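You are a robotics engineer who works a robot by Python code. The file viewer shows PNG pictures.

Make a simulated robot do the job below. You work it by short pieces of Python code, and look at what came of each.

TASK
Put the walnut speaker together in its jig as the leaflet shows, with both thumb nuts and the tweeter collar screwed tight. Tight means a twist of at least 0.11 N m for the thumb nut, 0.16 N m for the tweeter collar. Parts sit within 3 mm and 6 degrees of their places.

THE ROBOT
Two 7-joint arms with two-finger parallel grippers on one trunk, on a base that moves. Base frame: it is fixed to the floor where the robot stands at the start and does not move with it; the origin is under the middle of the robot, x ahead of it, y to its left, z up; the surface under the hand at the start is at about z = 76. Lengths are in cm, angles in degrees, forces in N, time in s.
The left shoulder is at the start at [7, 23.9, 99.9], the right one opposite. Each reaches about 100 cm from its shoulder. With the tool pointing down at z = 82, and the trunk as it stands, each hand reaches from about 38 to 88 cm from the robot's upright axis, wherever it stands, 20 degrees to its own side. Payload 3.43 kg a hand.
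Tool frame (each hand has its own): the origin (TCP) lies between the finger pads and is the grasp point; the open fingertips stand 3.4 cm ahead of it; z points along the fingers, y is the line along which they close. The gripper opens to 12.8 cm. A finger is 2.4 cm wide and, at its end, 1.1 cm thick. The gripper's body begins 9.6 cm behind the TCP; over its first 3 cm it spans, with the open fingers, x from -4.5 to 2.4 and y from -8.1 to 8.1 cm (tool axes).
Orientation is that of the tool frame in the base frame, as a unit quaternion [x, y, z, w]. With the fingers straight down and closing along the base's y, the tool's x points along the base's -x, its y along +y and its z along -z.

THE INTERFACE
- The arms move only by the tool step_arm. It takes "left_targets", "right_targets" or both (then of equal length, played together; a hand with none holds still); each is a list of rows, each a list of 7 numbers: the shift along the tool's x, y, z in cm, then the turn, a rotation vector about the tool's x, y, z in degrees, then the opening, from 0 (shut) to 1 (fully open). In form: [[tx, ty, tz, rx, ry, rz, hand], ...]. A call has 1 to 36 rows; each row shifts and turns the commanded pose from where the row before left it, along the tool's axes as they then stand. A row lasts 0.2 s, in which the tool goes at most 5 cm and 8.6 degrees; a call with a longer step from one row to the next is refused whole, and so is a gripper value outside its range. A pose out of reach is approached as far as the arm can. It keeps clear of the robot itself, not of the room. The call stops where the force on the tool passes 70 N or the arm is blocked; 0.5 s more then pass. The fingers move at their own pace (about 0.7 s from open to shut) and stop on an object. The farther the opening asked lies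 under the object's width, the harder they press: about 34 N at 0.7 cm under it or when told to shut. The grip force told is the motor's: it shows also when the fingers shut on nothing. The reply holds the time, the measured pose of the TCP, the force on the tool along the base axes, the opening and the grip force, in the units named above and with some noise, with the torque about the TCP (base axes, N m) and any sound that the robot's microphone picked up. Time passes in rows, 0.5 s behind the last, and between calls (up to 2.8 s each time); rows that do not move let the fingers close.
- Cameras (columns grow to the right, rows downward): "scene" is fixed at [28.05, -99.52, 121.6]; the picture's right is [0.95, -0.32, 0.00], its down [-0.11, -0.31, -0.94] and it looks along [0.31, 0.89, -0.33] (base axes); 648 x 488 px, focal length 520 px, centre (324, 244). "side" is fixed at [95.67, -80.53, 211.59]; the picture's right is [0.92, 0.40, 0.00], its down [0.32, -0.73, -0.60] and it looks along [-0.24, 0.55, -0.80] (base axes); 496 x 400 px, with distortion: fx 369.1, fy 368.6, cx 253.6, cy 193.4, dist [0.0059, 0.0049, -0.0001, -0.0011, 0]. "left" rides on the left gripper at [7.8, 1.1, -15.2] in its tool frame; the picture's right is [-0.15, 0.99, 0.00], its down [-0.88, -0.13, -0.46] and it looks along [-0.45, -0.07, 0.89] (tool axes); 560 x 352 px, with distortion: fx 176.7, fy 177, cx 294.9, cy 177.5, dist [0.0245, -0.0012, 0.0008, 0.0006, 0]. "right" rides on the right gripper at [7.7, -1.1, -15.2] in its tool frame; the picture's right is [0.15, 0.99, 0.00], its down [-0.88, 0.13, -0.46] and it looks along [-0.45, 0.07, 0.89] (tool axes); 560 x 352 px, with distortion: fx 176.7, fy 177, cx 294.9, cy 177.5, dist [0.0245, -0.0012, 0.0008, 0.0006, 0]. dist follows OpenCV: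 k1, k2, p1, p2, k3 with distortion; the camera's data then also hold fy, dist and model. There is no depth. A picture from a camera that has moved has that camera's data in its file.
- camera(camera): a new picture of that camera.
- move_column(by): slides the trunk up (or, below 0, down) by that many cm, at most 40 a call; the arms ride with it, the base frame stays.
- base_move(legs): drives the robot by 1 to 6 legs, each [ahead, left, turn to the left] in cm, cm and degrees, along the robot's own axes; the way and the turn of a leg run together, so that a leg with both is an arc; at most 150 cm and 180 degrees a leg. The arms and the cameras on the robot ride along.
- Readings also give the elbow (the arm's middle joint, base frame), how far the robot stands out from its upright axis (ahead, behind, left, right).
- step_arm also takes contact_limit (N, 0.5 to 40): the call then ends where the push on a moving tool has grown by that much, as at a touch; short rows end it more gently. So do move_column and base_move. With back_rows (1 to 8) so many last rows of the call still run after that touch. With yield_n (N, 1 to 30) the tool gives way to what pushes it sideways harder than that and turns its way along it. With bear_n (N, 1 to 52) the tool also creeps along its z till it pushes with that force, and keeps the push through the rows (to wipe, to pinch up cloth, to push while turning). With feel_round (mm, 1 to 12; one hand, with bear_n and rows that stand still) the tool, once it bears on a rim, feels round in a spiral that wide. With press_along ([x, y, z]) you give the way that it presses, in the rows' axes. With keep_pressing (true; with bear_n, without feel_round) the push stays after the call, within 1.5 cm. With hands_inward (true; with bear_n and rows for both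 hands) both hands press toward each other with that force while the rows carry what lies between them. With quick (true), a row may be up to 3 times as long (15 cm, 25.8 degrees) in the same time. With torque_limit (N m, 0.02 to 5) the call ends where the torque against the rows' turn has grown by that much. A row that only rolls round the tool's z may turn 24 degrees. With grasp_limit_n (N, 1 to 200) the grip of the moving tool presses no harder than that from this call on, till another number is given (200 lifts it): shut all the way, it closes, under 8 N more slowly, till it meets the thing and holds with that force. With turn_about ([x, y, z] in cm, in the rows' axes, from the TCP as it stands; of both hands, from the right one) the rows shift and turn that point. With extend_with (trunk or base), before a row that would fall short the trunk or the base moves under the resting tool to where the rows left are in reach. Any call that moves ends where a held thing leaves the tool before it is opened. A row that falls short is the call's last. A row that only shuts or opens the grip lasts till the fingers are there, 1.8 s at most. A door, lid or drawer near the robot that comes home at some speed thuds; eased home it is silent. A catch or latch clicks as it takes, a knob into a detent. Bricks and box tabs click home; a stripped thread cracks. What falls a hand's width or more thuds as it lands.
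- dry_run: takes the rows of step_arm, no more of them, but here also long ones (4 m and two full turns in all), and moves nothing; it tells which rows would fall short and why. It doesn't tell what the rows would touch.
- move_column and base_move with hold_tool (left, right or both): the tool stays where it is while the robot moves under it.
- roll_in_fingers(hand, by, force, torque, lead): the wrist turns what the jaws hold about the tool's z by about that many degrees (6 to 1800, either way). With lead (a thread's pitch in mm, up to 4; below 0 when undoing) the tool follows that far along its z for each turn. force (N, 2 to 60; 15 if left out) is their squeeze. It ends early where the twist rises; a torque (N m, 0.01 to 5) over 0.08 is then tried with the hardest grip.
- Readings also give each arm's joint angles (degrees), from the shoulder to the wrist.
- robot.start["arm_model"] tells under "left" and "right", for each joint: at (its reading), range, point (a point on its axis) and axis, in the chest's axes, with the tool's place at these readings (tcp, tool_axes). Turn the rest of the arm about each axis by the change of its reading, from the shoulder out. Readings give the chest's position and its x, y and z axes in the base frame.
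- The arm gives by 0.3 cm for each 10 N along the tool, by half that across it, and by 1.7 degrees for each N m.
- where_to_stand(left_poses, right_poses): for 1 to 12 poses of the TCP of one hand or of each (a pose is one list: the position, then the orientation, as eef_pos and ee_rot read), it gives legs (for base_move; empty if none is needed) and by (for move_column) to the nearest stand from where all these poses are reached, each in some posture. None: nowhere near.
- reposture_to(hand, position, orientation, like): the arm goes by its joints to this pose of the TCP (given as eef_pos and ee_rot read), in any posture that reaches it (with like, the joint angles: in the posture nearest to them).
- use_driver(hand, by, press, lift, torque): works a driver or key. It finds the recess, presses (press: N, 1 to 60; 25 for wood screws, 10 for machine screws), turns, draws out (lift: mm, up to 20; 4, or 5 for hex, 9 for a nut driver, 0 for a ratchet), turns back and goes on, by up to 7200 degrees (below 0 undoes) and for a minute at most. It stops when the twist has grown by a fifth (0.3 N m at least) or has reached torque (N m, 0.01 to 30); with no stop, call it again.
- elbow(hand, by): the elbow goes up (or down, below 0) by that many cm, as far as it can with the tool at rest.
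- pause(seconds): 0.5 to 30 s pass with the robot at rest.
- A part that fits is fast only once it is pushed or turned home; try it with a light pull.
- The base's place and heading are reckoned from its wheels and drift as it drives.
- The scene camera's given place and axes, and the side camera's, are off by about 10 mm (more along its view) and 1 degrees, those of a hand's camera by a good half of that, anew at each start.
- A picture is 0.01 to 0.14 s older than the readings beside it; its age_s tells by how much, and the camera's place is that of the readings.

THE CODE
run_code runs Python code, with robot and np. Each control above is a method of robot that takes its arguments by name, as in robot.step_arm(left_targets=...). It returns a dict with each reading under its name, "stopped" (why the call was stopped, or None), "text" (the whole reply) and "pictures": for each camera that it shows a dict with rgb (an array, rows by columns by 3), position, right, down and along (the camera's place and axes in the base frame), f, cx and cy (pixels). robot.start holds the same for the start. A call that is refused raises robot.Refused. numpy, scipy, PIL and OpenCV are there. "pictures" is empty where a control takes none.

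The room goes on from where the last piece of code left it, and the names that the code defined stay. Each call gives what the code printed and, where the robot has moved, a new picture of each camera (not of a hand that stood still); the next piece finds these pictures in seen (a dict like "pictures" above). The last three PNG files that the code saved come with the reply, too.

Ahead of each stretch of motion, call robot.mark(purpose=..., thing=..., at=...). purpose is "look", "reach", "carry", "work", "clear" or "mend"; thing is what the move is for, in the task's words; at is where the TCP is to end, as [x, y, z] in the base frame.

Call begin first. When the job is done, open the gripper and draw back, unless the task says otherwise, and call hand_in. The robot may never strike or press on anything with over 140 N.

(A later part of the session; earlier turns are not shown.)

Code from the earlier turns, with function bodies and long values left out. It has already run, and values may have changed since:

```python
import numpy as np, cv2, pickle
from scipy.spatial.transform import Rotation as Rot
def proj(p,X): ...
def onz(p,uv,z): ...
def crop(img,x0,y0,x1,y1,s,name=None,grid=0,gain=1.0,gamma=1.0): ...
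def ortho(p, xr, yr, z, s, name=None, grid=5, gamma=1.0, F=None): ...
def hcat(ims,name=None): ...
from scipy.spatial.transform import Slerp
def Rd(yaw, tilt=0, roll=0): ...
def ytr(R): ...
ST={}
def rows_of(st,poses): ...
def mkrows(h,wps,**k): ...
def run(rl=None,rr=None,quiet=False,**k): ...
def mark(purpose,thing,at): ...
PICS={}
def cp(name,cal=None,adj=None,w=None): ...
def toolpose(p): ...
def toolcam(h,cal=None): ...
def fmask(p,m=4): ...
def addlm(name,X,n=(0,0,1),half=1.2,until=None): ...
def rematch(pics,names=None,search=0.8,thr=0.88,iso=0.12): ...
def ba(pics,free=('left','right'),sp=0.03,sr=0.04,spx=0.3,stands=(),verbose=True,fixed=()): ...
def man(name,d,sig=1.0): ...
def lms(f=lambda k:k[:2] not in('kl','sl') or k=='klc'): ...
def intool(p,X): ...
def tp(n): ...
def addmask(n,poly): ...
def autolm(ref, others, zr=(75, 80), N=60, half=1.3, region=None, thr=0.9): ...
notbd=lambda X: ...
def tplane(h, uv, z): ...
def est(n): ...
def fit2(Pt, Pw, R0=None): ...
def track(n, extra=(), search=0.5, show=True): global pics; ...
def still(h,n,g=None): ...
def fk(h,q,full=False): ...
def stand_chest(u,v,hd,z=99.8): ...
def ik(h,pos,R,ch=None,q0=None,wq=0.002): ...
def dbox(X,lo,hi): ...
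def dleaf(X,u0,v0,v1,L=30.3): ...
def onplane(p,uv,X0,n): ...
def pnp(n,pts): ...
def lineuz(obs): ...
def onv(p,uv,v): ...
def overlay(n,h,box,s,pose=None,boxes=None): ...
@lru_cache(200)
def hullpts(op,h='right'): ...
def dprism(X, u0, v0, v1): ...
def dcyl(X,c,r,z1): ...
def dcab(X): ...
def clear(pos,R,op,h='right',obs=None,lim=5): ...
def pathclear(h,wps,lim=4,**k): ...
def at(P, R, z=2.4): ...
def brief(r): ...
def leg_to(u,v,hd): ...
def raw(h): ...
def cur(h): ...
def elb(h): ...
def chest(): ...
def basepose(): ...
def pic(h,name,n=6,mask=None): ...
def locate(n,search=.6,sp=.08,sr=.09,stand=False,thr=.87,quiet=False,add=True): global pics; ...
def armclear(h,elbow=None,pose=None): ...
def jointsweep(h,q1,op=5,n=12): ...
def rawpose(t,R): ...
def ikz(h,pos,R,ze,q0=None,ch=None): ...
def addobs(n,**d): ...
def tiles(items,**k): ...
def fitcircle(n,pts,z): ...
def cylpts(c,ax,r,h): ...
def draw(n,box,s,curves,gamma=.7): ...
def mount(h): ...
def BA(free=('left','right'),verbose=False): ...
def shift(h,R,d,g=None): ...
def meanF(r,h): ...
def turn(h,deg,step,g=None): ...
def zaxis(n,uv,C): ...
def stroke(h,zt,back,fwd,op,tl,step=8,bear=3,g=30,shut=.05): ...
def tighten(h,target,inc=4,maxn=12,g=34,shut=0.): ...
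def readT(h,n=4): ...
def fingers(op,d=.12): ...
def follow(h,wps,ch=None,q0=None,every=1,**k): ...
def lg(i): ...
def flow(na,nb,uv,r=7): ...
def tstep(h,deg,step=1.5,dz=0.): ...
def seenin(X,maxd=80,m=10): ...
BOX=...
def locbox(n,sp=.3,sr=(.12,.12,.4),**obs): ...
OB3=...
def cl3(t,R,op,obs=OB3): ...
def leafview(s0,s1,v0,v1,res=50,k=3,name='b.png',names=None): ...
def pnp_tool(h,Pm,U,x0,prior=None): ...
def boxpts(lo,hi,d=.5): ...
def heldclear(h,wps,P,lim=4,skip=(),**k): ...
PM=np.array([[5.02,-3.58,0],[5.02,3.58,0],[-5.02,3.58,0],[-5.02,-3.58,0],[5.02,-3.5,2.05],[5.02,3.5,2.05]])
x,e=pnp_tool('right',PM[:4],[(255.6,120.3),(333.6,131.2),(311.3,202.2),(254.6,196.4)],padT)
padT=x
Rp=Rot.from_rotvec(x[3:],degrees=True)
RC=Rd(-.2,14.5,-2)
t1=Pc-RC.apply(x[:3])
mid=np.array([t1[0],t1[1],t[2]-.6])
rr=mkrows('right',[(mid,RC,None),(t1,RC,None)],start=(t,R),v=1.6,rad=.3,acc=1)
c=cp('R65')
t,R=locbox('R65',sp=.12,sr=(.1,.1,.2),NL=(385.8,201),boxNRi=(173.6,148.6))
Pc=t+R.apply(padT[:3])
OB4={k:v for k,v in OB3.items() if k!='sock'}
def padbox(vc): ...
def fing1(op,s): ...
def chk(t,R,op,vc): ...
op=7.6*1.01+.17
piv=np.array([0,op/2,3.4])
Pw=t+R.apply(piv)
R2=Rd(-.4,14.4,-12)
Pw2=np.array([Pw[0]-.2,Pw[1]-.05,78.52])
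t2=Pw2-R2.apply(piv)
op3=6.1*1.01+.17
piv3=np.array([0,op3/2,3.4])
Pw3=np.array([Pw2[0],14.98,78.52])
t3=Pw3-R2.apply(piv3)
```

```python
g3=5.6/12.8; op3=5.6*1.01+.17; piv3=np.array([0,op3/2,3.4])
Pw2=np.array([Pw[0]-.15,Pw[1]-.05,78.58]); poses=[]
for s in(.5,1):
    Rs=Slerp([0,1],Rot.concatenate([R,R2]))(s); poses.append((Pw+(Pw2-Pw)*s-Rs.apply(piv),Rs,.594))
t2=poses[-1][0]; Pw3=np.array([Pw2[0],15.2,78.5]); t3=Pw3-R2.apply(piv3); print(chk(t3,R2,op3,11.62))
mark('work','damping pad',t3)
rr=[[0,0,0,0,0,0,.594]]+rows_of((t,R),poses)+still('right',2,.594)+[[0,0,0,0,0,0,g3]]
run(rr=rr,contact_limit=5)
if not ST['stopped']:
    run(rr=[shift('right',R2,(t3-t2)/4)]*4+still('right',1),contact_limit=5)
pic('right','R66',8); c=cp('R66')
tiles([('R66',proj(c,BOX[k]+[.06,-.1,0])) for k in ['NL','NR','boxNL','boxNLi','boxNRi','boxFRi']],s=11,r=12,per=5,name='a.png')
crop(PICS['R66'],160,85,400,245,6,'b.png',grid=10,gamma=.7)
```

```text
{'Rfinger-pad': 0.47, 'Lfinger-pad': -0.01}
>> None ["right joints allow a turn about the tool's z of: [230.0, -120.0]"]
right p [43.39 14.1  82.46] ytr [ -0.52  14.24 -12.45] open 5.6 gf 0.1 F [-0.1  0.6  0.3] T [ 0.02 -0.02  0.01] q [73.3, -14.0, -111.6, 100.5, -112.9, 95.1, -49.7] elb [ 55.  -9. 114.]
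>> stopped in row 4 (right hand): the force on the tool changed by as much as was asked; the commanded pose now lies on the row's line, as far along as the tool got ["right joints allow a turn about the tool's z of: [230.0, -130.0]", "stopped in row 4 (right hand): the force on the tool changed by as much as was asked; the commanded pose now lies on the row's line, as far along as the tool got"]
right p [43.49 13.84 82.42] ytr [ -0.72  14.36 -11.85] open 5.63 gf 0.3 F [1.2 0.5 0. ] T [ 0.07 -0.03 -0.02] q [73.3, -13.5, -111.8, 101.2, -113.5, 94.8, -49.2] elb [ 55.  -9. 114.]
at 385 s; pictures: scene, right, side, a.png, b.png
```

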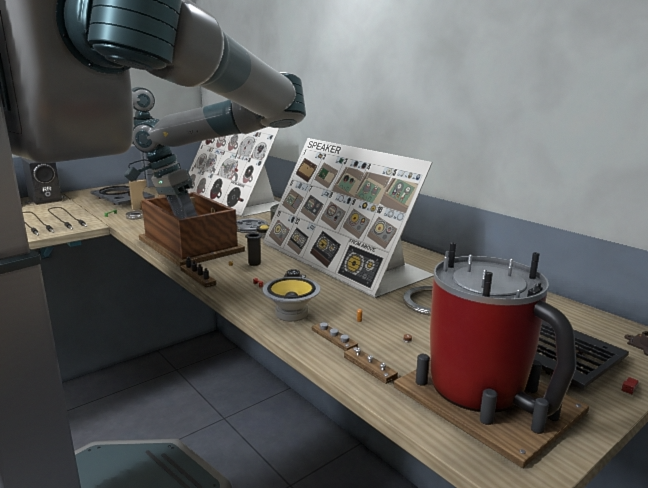

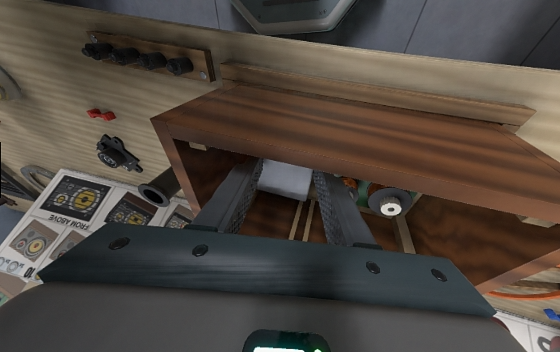

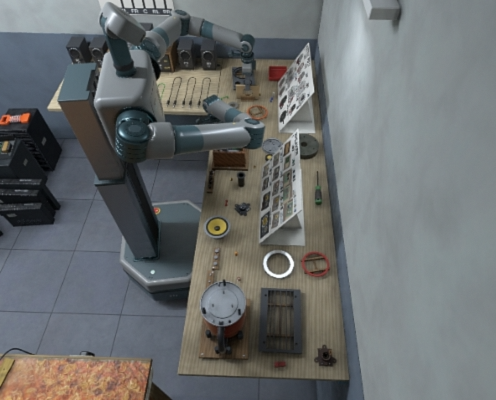

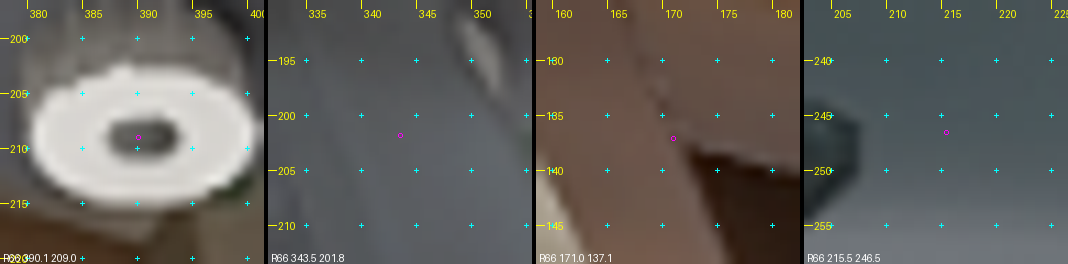

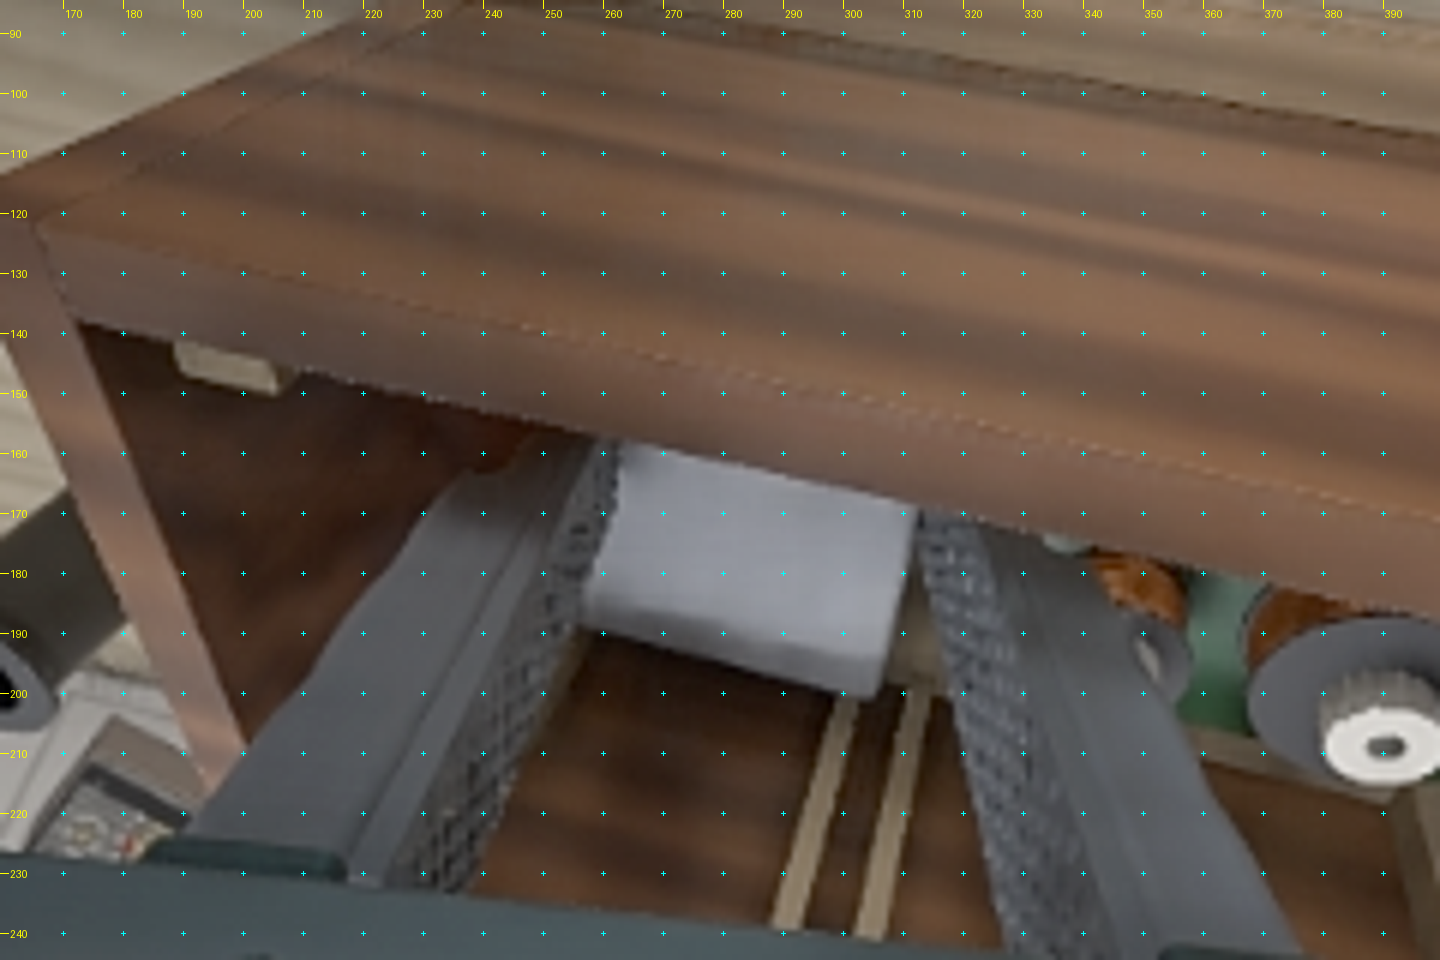

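```python
t,R=locbox('R66',sp=.12,sr=(.1,.1,.2),NL=(390.5,209),boxNRi=(171.9,137.5)); c=cp('R66')
print('left tip',t+R.apply(piv3))
for z in(78.85,79.0): print(z,'far edge',onz(c,[(257,188.4),(280,194.6),(300,200)],z).round(2),'left edge',onz(c,[(312.2,170),(309.3,183),(306,198)],z).round(2))
print('near post top',onz(c,[(188.5,141.5),(189.5,146.5),(205.5,150),(206,146)],86.0).round(2))
c=cp('R64'); print('R64 near post',onz(c,[(228.7,111.5),(229.8,120),(244.6,122.4),(244.3,114)],86.0).round(2),'far post',onz(c,[(238,203.3),(247.6,204.5),(247.6,210.6),(238,209.6)],86.0).round(2))
hcat([ortho(cp(n),(37,53),(6,19),z,40,grid=1,gamma=.6) for n,z in (('R66',78.9),('R52',86.0),('R53',86.))],'a.png')
```

```text
R66 adj [-0.07  0.05  0.01  0.02 -0.   -0.02] res {'NL': [0.0, 0.1], 'boxNRi': [0.0, -0.1]} tool [43.635 13.811 82.515] [ -0.528  14.534 -12.034]
left tip [44.641 15.942 78.708]
78.85 far edge [[50.21  8.82 78.85]
 [50.36 12.1  78.85]
 [50.48 14.89 78.85]] left edge [[45.11 15.73 78.85]
 [47.14 15.69 78.85]
 [49.83 15.63 78.85]]
79.0 far edge [[50.05  8.89 79.  ]
 [50.19 12.14 79.  ]
 [50.31 14.91 79.  ]] left edge [[45.   15.74 79.  ]
 [47.   15.69 79.  ]
 [49.67 15.64 79.  ]]
near post top [[39.45  7.56 86.  ]
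 [39.85  7.5  86.  ]
 [39.85  8.69 86.  ]
 [39.5   8.82 86.  ]]
R64 near post [[39.12  7.58 86.  ]
 [39.82  7.6  86.  ]
 [39.82  8.79 86.  ]
 [39.12  8.8  86.  ]] far post [[50.47  7.57 86.  ]
 [50.47  8.73 86.  ]
 [51.69  8.69 86.  ]
 [51.72  7.49 86.  ]]
at 385 s; pictures: a.png
```

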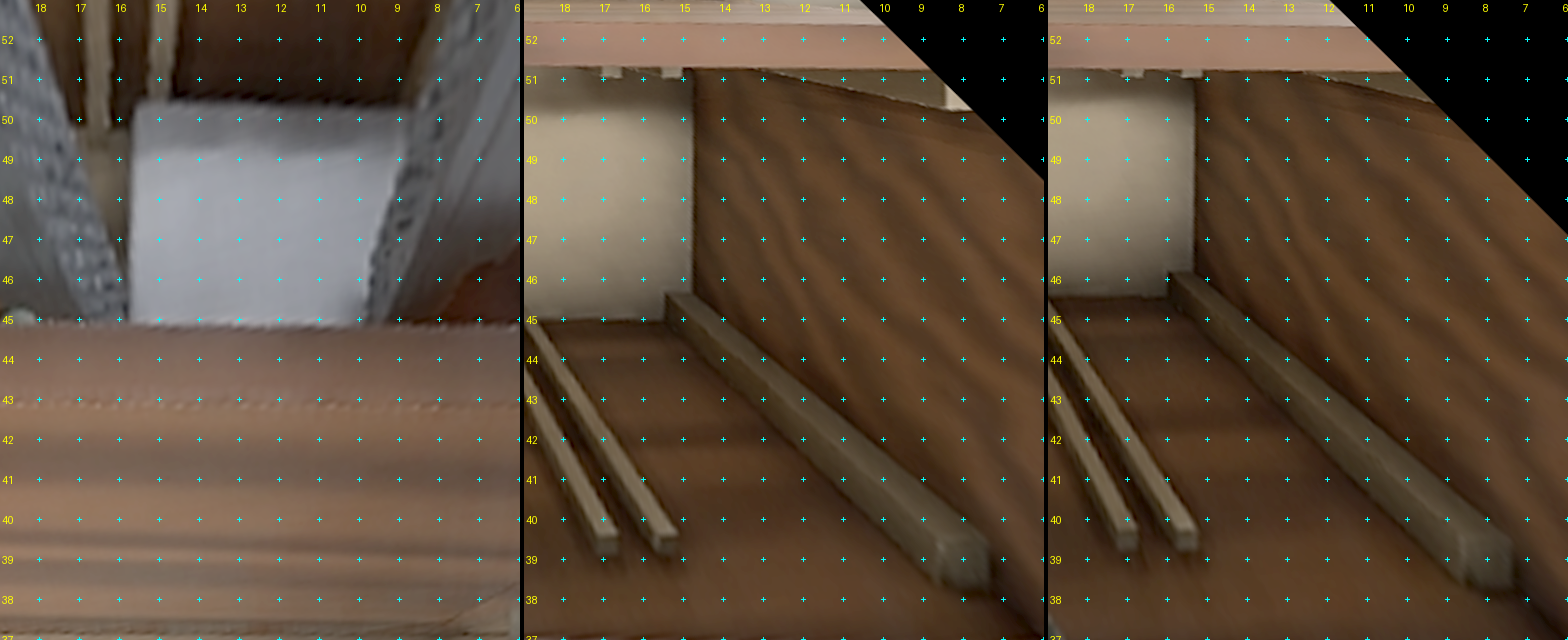

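```python
r=run(rr=[shift('right',R,[0.01,-.16,.008])]*5+still('right',1),contact_limit=3)
pic('right','R67',8); c=cp('R67')
tiles([('R67',proj(c,BOX[k]+[.06,-.05,0])) for k in ['NL','boxNRi']],s=11,r=12,per=5,name='a.png')
crop(PICS['R67'],200,130,360,245,9,'b.png',grid=10,gamma=.7)
```

```text
>> stopped in row 3 (right hand): the force on the tool changed by as much as was asked; the commanded pose now lies on the row's line, as far along as the tool got ["right joints allow a turn about the tool's z of: [230.0, -130.0]", "stopped in row 3 (right hand): the force on the tool changed by as much as was asked; the commanded pose now lies on the row's line, as far along as the tool got"]
right p [43.48 13.81 82.46] ytr [ -0.73  14.38 -11.74] open 5.64 gf 0.5 F [0.8 2.2 0.1] T [ 0.07 -0.04 -0.01] q [73.4, -13.4, -111.8, 101.4, -113.6, 94.7, -49.0] elb [ 55.  -9. 114.]
at 386 s; pictures: scene, side, a.png, b.png
```

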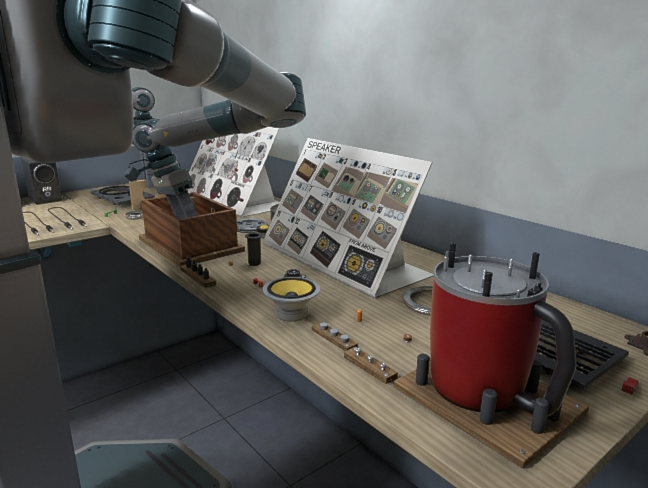

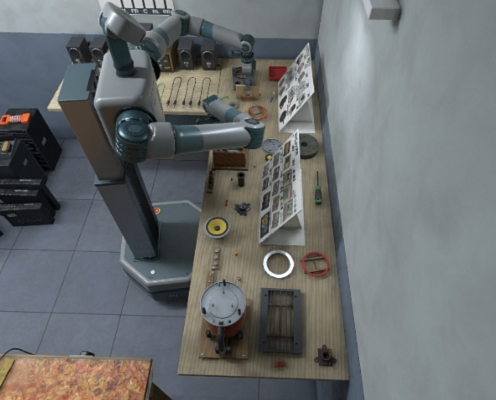

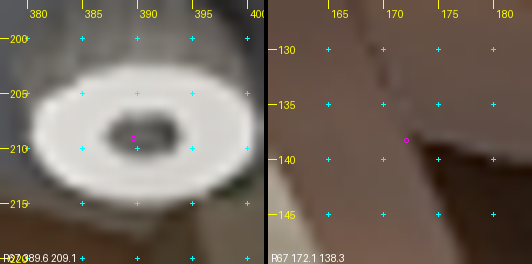

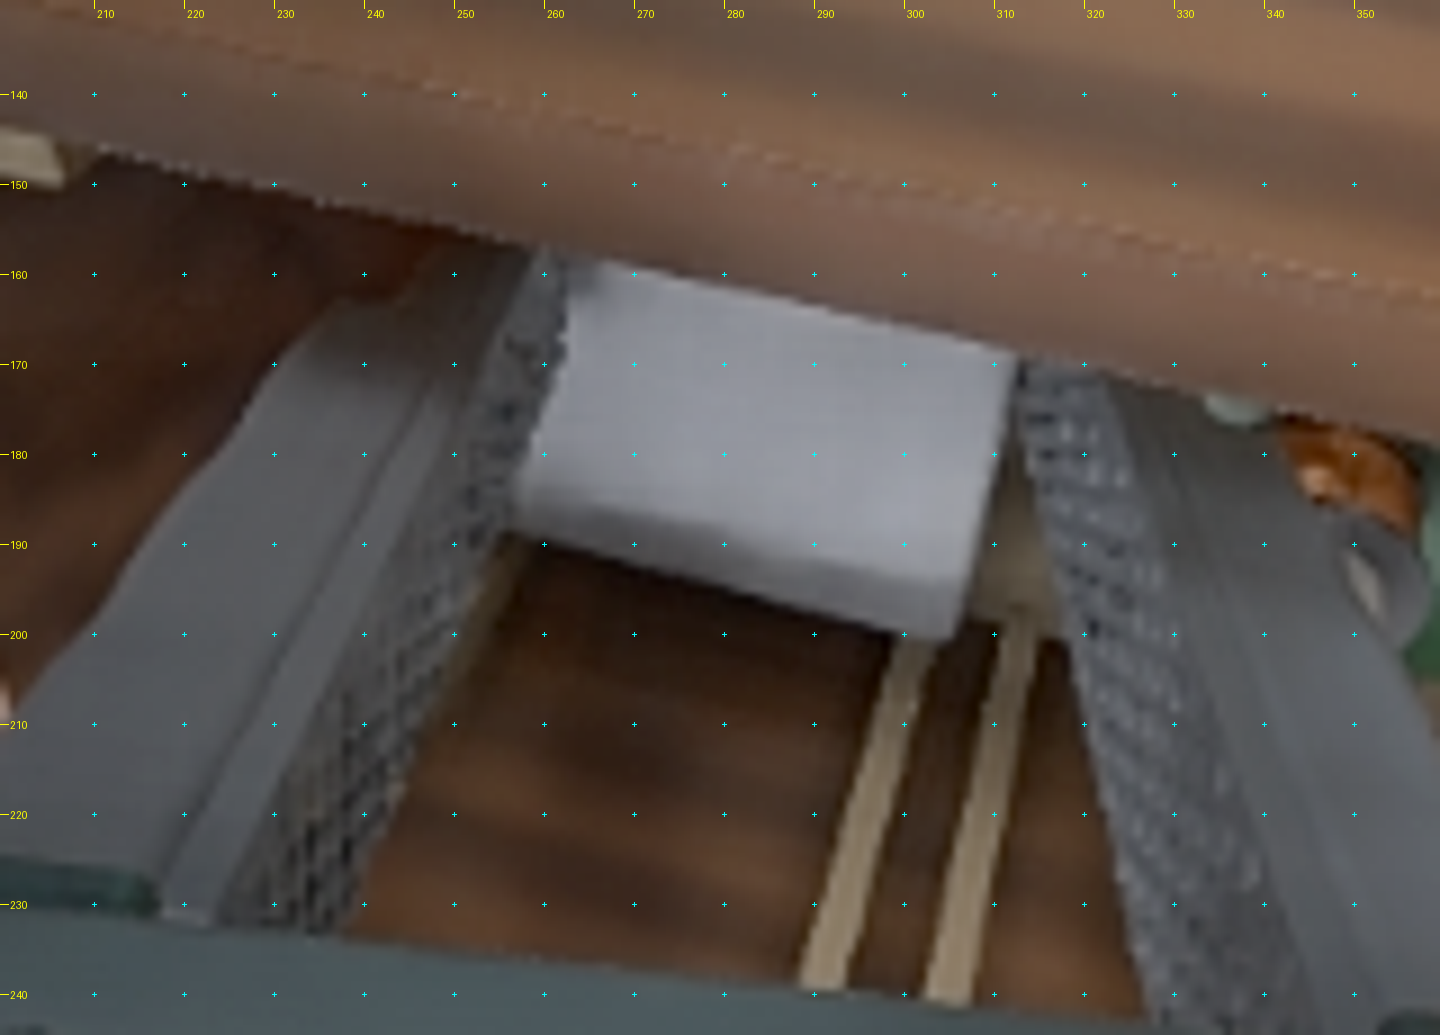

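```python
t,R=locbox('R67',sp=.12,sr=(.1,.1,.2),NL=(390.5,208.8),boxNRi=(172.6,137.9))
t_=t+[0,.15,-.75]; print(chk(t_,R,op3,12.2))
mark('mend','damping pad',t_)
r=run(rr=[shift('right',R,[0,.14,-.05])]+[shift('right',R,[0,0,-.2])]*5,contact_limit=2.5)
pic('right','R68',8)
dn=[float(x) for x in R.inv().apply([0,0,-1.])]
if r['stopped']:
    r=run(rr=still('right',2)+[shift('right',R,[.09,0,0])]*3+still('right',2),bear_n=3,press_along=dn); print(meanF(r,'right'))
pic('right','R69',8); c=cp('R69')
hcat([crop(PICS[n],235,140,335,225,9,grid=10,gamma=.7) for n in('R68','R69')],'b.png')
for nm,uv,r_ in [('pad corner',(305,198),4),('pad far edge',(275,190),4),('nut',(390.5,207),9),('rail foot',(313,197),3)]: print(nm,flow('R68','R69',uv,r_).round(2))
```

```text
R67 adj [-0.01 -0.   -0.    0.01 -0.01 -0.06] res {'NL': [-0.0, 0.1], 'boxNRi': [0.0, -0.0]} tool [43.609 13.79  82.533] [ -0.589  14.454 -11.82 ]
{'board': 0.13, 'Rfinger-pad': -0.06, 'Lfinger-pad': 0.29}
>> stopped in row 4 (right hand): the force on the tool changed by as much as was asked; the commanded pose now lies on the row's line, as far along as the tool got ["right joints allow a turn about the tool's z of: [230.0, -120.0]", "stopped in row 4 (right hand): the force on the tool changed by as much as was asked; the commanded pose now lies on the row's line, as far along as the tool got"]
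right p [43.49 13.9  82.31] ytr [ -0.55  14.44 -12.02] open 5.62 gf 0.3 F [0.5 0.2 1. ] T [-0.04 -0.02  0.02] q [73.3, -13.6, -111.9, 101.0, -113.4, 94.7, -49.2] elb [ 55.  -9. 114.]
>> None ["right joints allow a turn about the tool's z of: [230.0, -120.0]"]
right p [43.83 13.91 82.27] ytr [ -0.67  14.32 -12.1 ] open 5.62 gf 0.3 F [-1.4  0.5  1.9] T [-0.11  0.04 -0.09] q [73.3, -13.5, -111.9, 100.5, -113.2, 94.5, -49.7] elb [ 55.  -9. 114.]
[-1.52  0.08  2.78]
pad corner [ 0.03 -0.19]
pad far edge [5.4  0.28]
nut [ 1.29 -1.24]
rail foot [-0.19 -1.44]
at 389 s; pictures: scene, side, b.png
```

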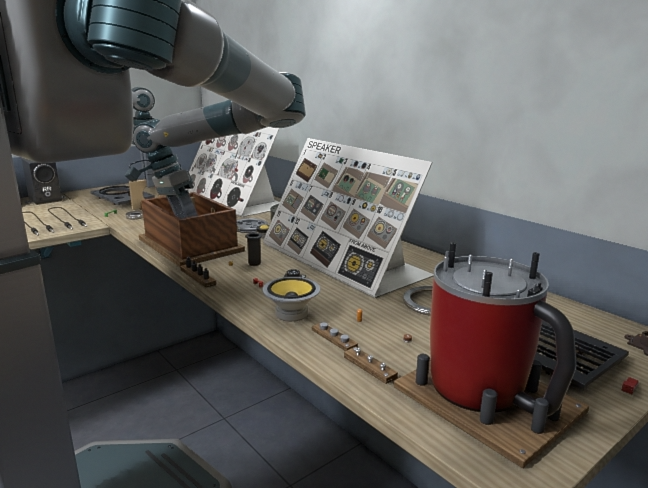

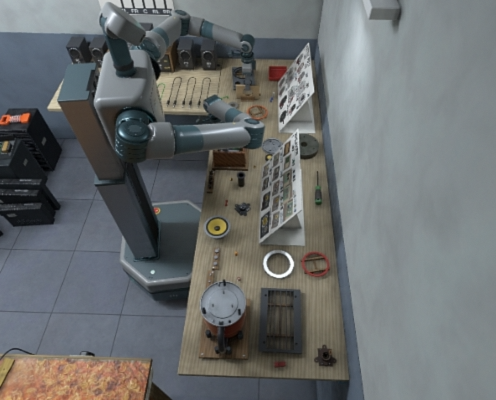

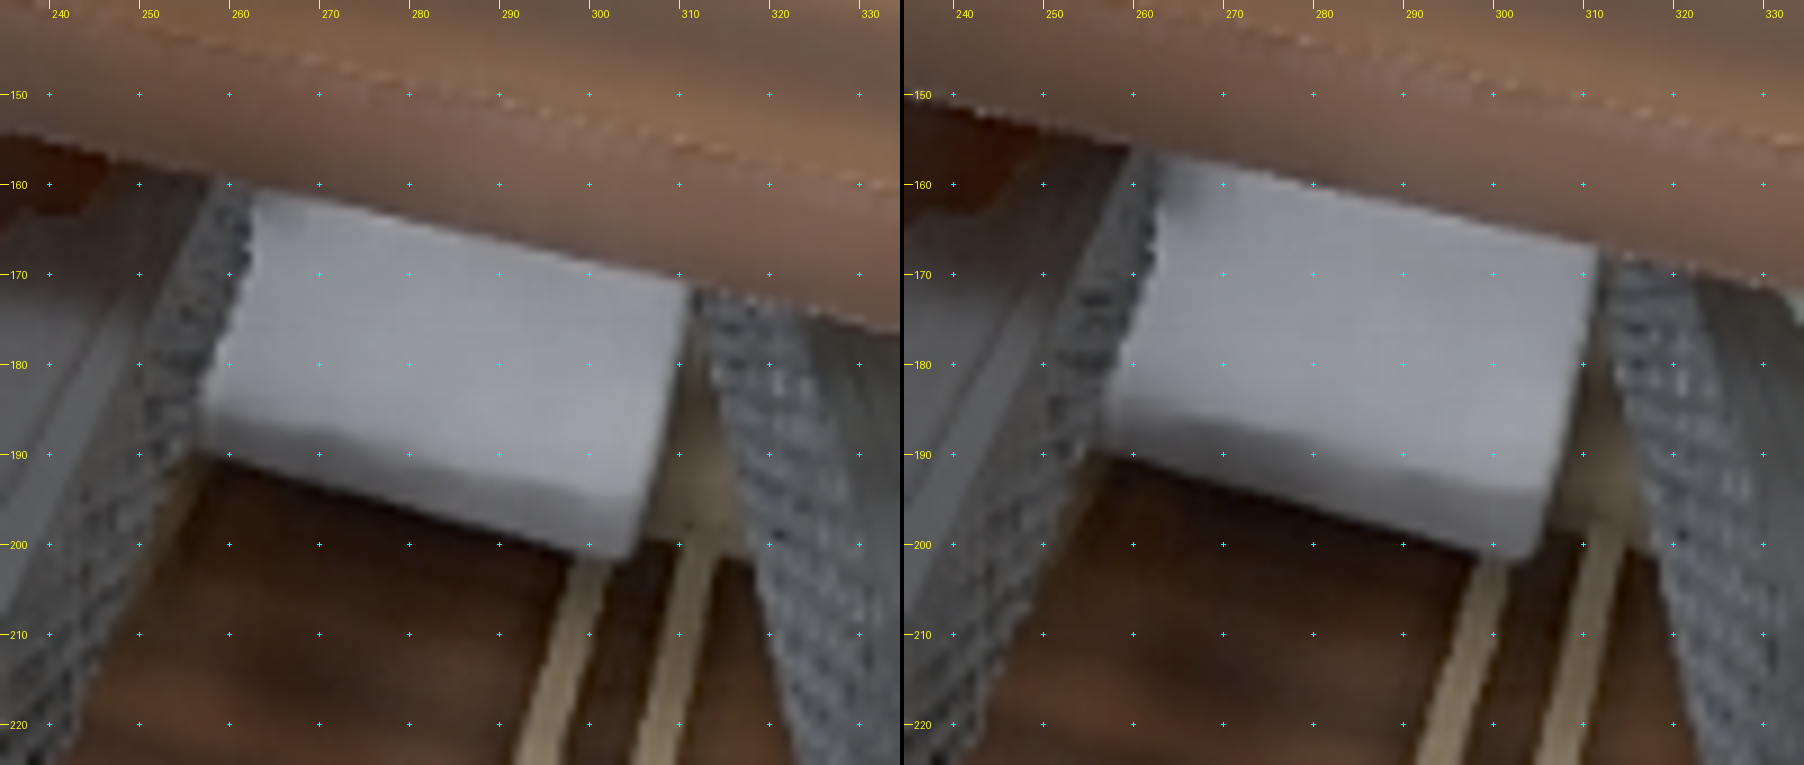

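```python
mark('work','damping pad',t+[.2,-.8,0])
r=run(rr=[shift('right',R,[0,0,.22])]*2+[shift('right',R,[0,-.19,0])]*5+still('right',1),contact_limit=3.5)
pic('right','R70',8); c=cp('R70')
tiles([('R70',proj(c,BOX[k]+[.06,-.05,0])) for k in ['NL','boxNRi']],s=11,r=12,per=5,name='a.png')
crop(PICS['R70'],200,130,360,245,9,'b.png',grid=10,gamma=.7)
```

```text
>> None ["right joints allow a turn about the tool's z of: [230.0, -130.0]"]
right p [43.75 13.06 82.67] ytr [ -0.67  14.32 -12.1 ] open 5.62 gf 0.1 F [ 0.1  0.1 -0.6] T [-0.01 -0.01 -0.01] q [73.8, -12.5, -111.9, 102.6, -113.3, 94.7, -48.9] elb [ 56. -10. 114.]
at 391 s; pictures: scene, right, side, a.png, b.png
```

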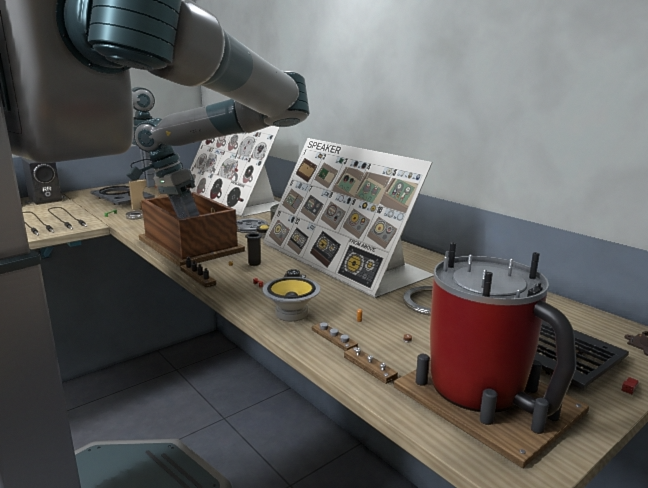

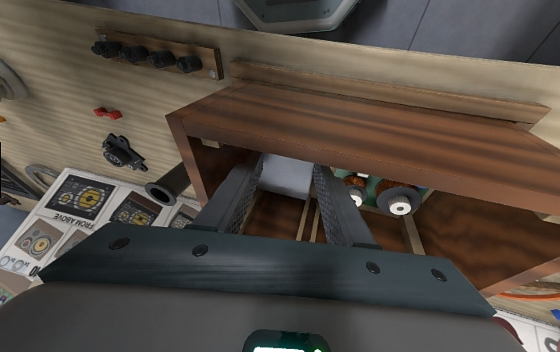

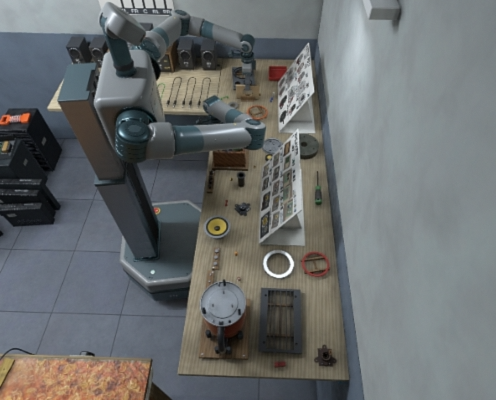

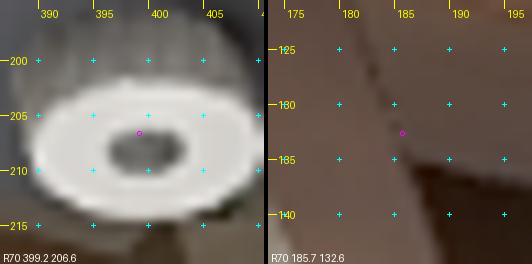

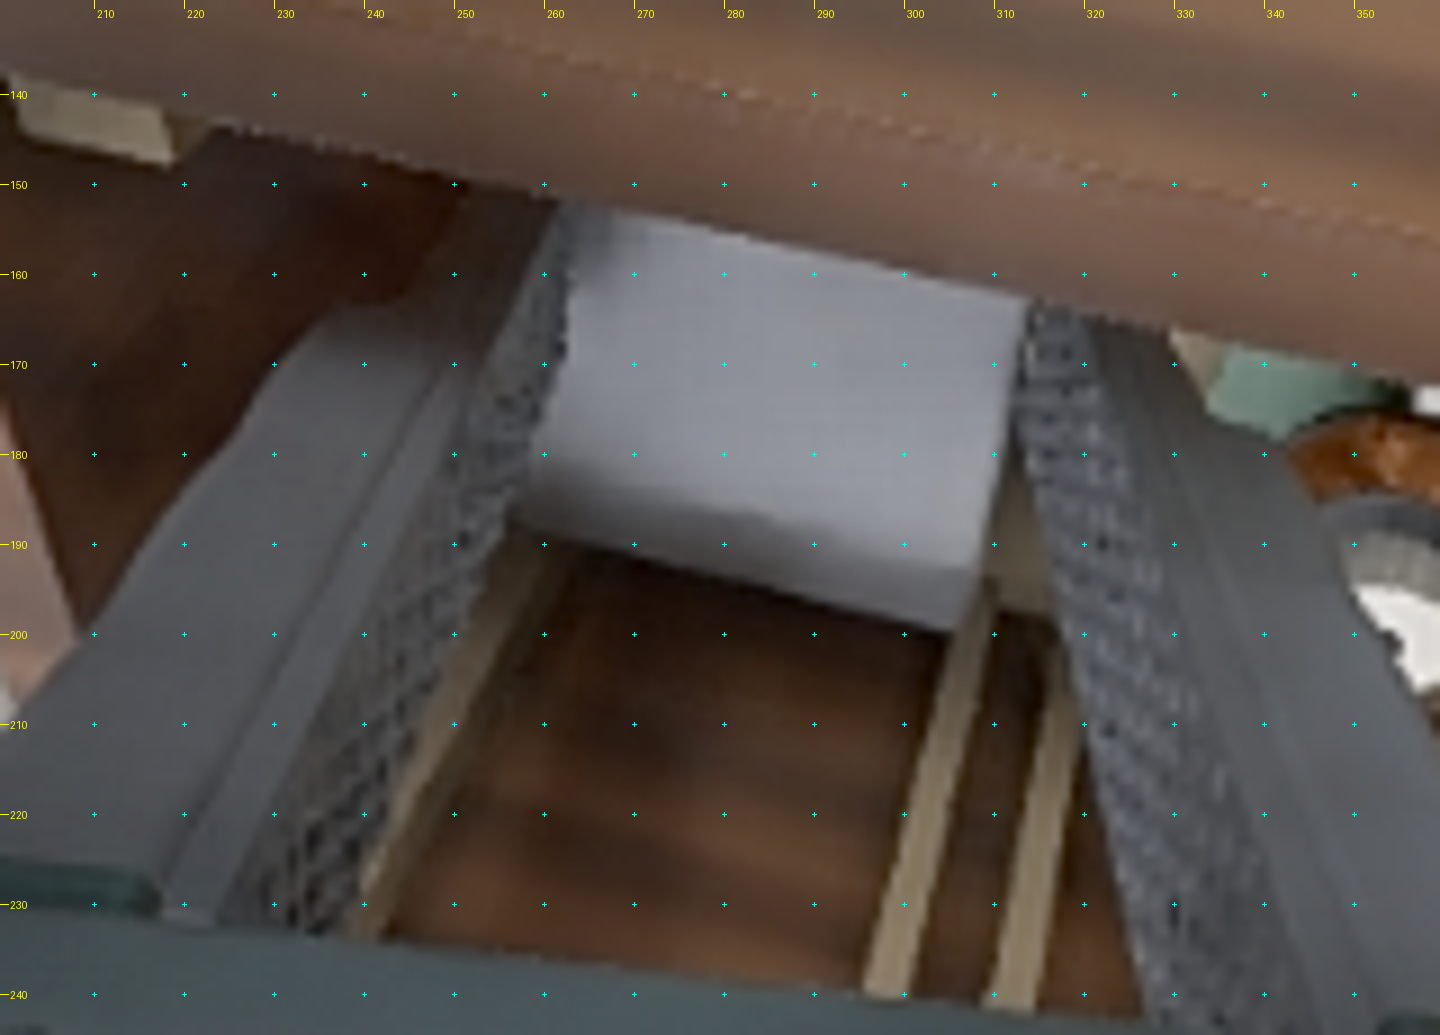

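```python
t,R=locbox('R70',sp=.12,sr=(.1,.1,.2),NL=(399.8,208.3),boxNRi=(186.3,134.9)); c=cp('R70')
print('left tip',t+R.apply(piv3))
for z in(79.0,79.2): print(z,'far edge',onz(c,[(262,189.2),(283,194.4),(303,199.7)],z).round(2),'left edge',onz(c,[(313.6,163.5),(311,176),(306.8,196)],z).round(2))
print('floor at far wall',onplane(c,(313,197.8),np.array([51.58,0,0]),np.array([1.,0,0])))
leafview(3,9,-34,-24,res=80,k=2,name='a.png')
```

```text
R70 adj [-0.14 -0.03 -0.1  -0.01  0.03  0.01] res {'NL': [0.0, -0.1], 'boxNRi': [-0.0, -0.0]} tool [43.857 12.968 82.733] [ -0.498  14.435 -12.066]
left tip [44.857 15.097 78.924]
79.0 far edge [[50.42  8.68 79.  ]
 [50.46 11.66 79.  ]
 [50.56 14.44 79.  ]] left edge [[44.46 14.9  79.  ]
 [46.28 14.88 79.  ]
 [49.71 14.84 79.  ]]
79.2 far edge [[50.2   8.76 79.2 ]
 [50.24 11.71 79.2 ]
 [50.34 14.45 79.2 ]] left edge [[44.31 14.91 79.2 ]
 [46.11 14.89 79.2 ]
 [49.5  14.85 79.2 ]]
floor at far wall [51.58  15.675 77.263]
[(48, 'R6'), (49, 'R1'), (49, 'RI0'), (54, 'R64'), (55, 'R70'), (56, 'R66'), (56, 'R67'), (56, 'R68'), (56, 'R69'), (59, 'L23'), (59, 'L24'), (60, 'L21'), (60, 'L22'), (62, 'L5'), (66, 'L10')]
at 391 s; pictures: a.png
```

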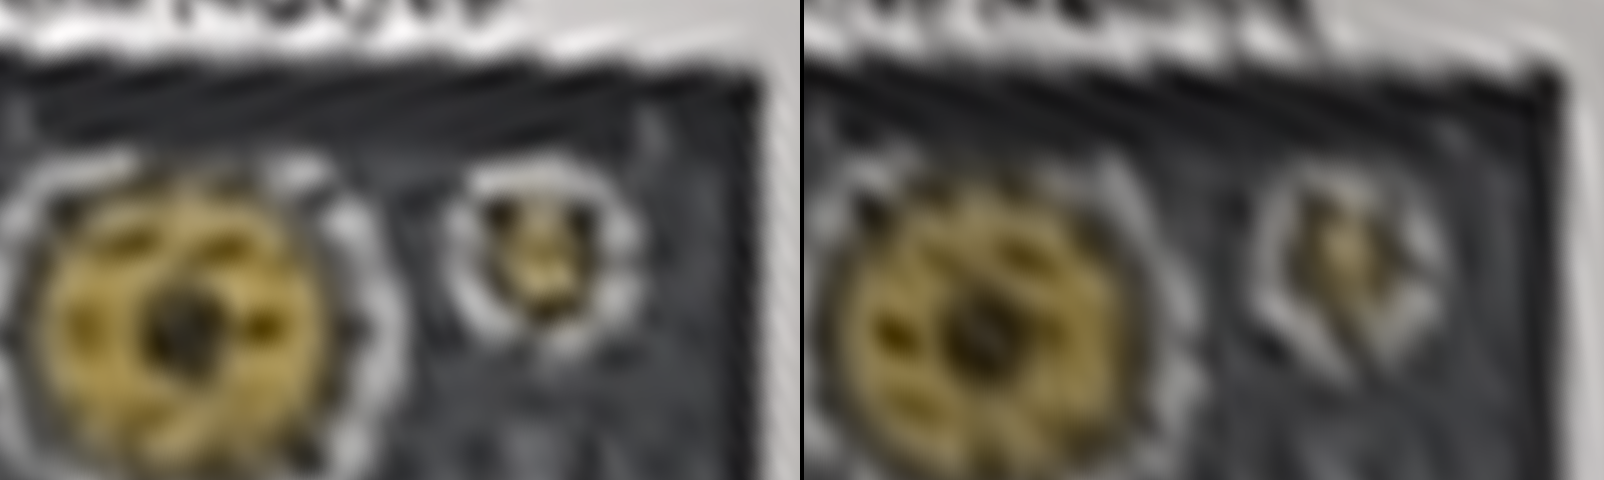

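```python
a1=leafview(10,19,-18.5,-9.5,res=60,names=['R33'],name=None)
a2=leafview(10,19,-27,-18,res=60,names=['R6'],name=None)
a3=leafview(10,19,-35.5,-26.5,res=60,names=['R6'],name=None)
hcat([a1,a2,a3],'a.png')
hcat([leafview(1,11,-10,7,res=50,names=['R34'],name=None),leafview(0.5,11,-35.5,-10,res=36,names=['R39'],name=None)],'b.png')
X=np.array([82,-45,77.5]); v=seenin(X,200,5); print(v)
tiles([(n,proj(cp(n),X)) for d,n in v[:5]]+[('SI4',proj(cp('SI4'),X))],s=5,r=55,per=3,name='c.png',gamma=.8)
```

```text
[(16, 'R33'), (30, 'R9'), (40, 'R1'), (40, 'RI0'), (49, 'L5'), (65, 'L2')]
[(40, 'R6'), (41, 'R1'), (41, 'RI0'), (55, 'L5'), (60, 'L10')]
[(43, 'R6'), (58, 'R70'), (59, 'R66'), (59, 'R67'), (59, 'R68'), (59, 'R69'), (67, 'L10')]
[(23, 'R10'), (23, 'R34'), (24, 'R33'), (27, 'R9'), (32, 'R27'), (40, 'L16'), (42, 'L5'), (44, 'R15'), (45, 'R6'), (47, 'L10'), (48, 'R1'), (48, 'RI0'), (53, 'L3'), (57, 'L2')]
[(29, 'R15'), (46, 'R6'), (47, 'R1'), (47, 'RI0'), (49, 'R65'), (50, 'R64'), (51, 'R66'), (51, 'R67'), (51, 'R68'), (51, 'R69'), (51, 'R70'), (54, 'L21'), (54, 'L23'), (54, 'L24'), (55, 'L22'), (57, 'L5'), (62, 'L10')]
[(36, 'R3'), (50, 'R2'), (64, 'R1'), (64, 'R6'), (78, 'R65'), (79, 'R64'), (83, 'R31'), (83, 'R32'), (84, 'L5'), (89, 'L10'), (101, 'L2'), (118, 'SC0'), (118, 'SC5'), (119, 'SC1'), (119, 'SC2'), (119, 'SC3'), (119, 'SC4'), (151, 'SI0'), (151, 'SI5'), (153, 'SI1'), (153, 'SI2'), (153, 'SI4')]
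at 391 s; pictures: a.png, b.png, c.png
```

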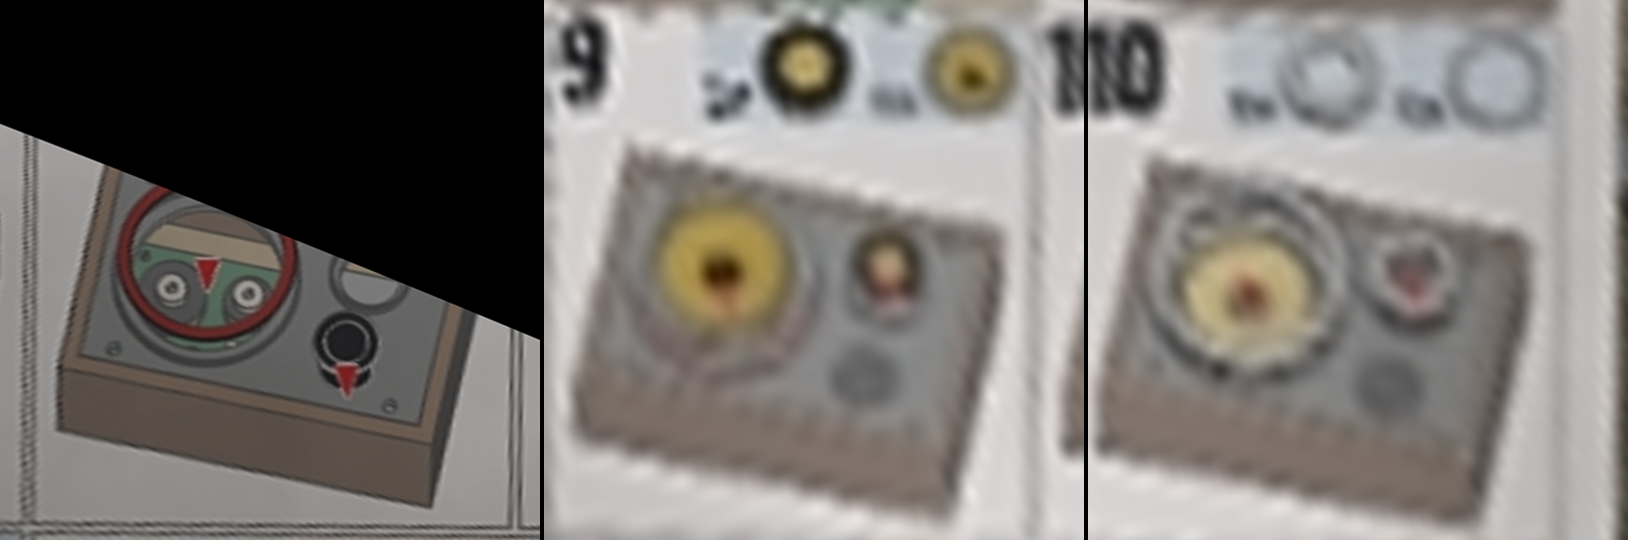

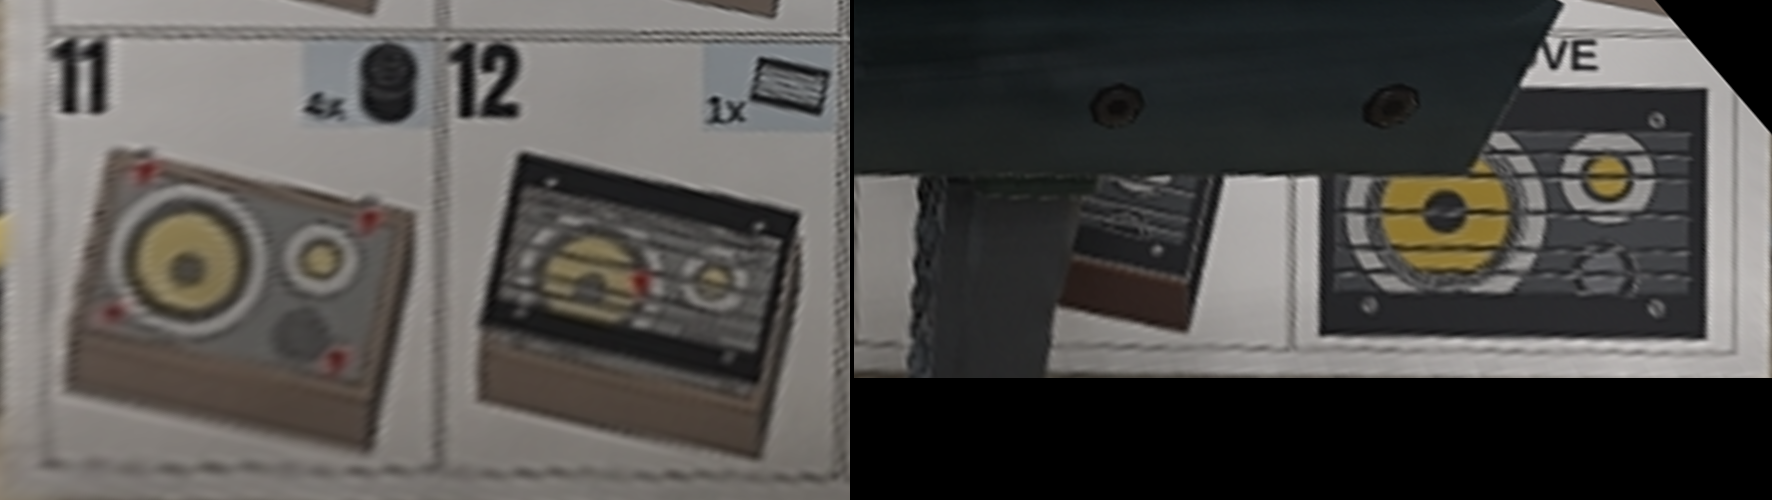

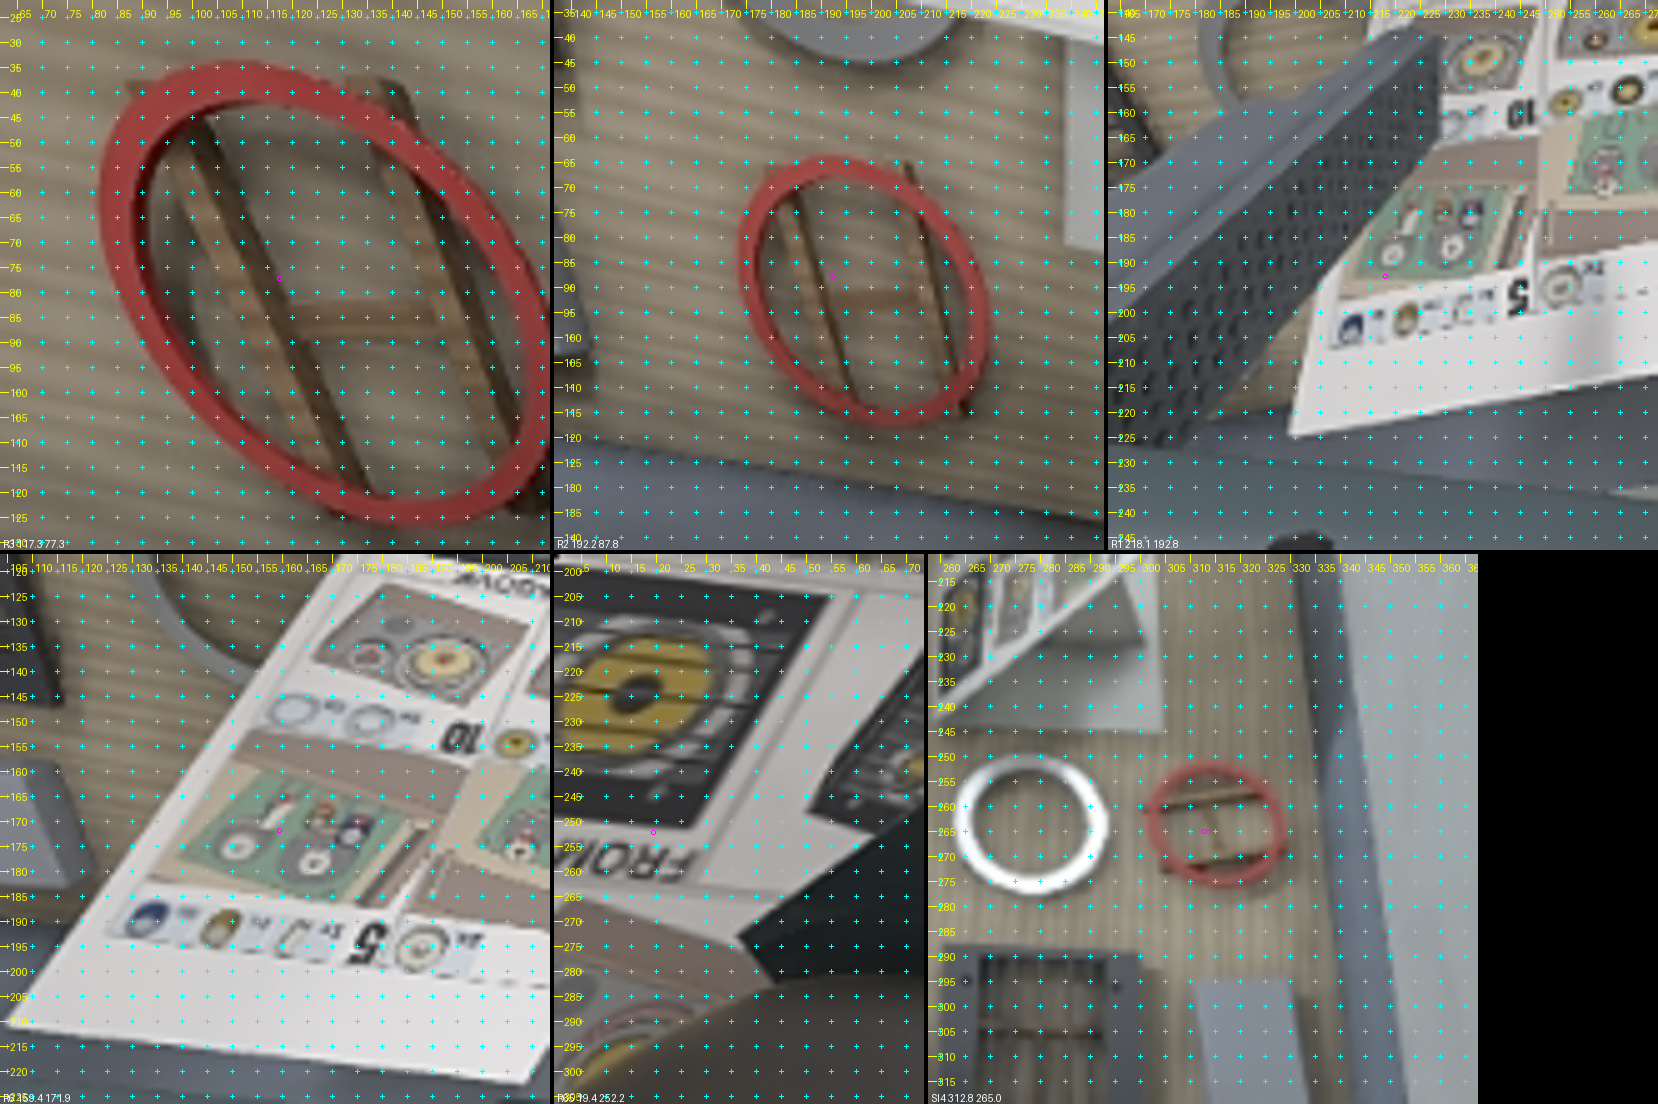

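```python
locate('L26',sp=.12)
X=np.array([48.5,77,78.]); v=seenin(X,60,20); print(v)
crop(PICS['L26'],330,0,560,180,7,'a.png',grid=10,gamma=.7)
crop(PICS['L20'],175,0,335,170,7,'b.png',grid=10,gamma=.7)
crop(PICS['L18'],170,0,350,185,6,'c.png',grid=10,gamma=.7)
```

```text
L26 20 pts, med px 1.04 adj [-0.134  0.128  0.088 -0.105  0.078 -0.055] tool [51.901 58.869 86.539] [-0.702 -0.07  -0.048] 
[(19, 'L19'), (24, 'L18'), (30, 'L20'), (30, 'L26'), (33, 'L25'), (43, 'L11'), (44, 'L1'), (53, 'L2')]
at 391 s; pictures: a.png, b.png, c.png
```

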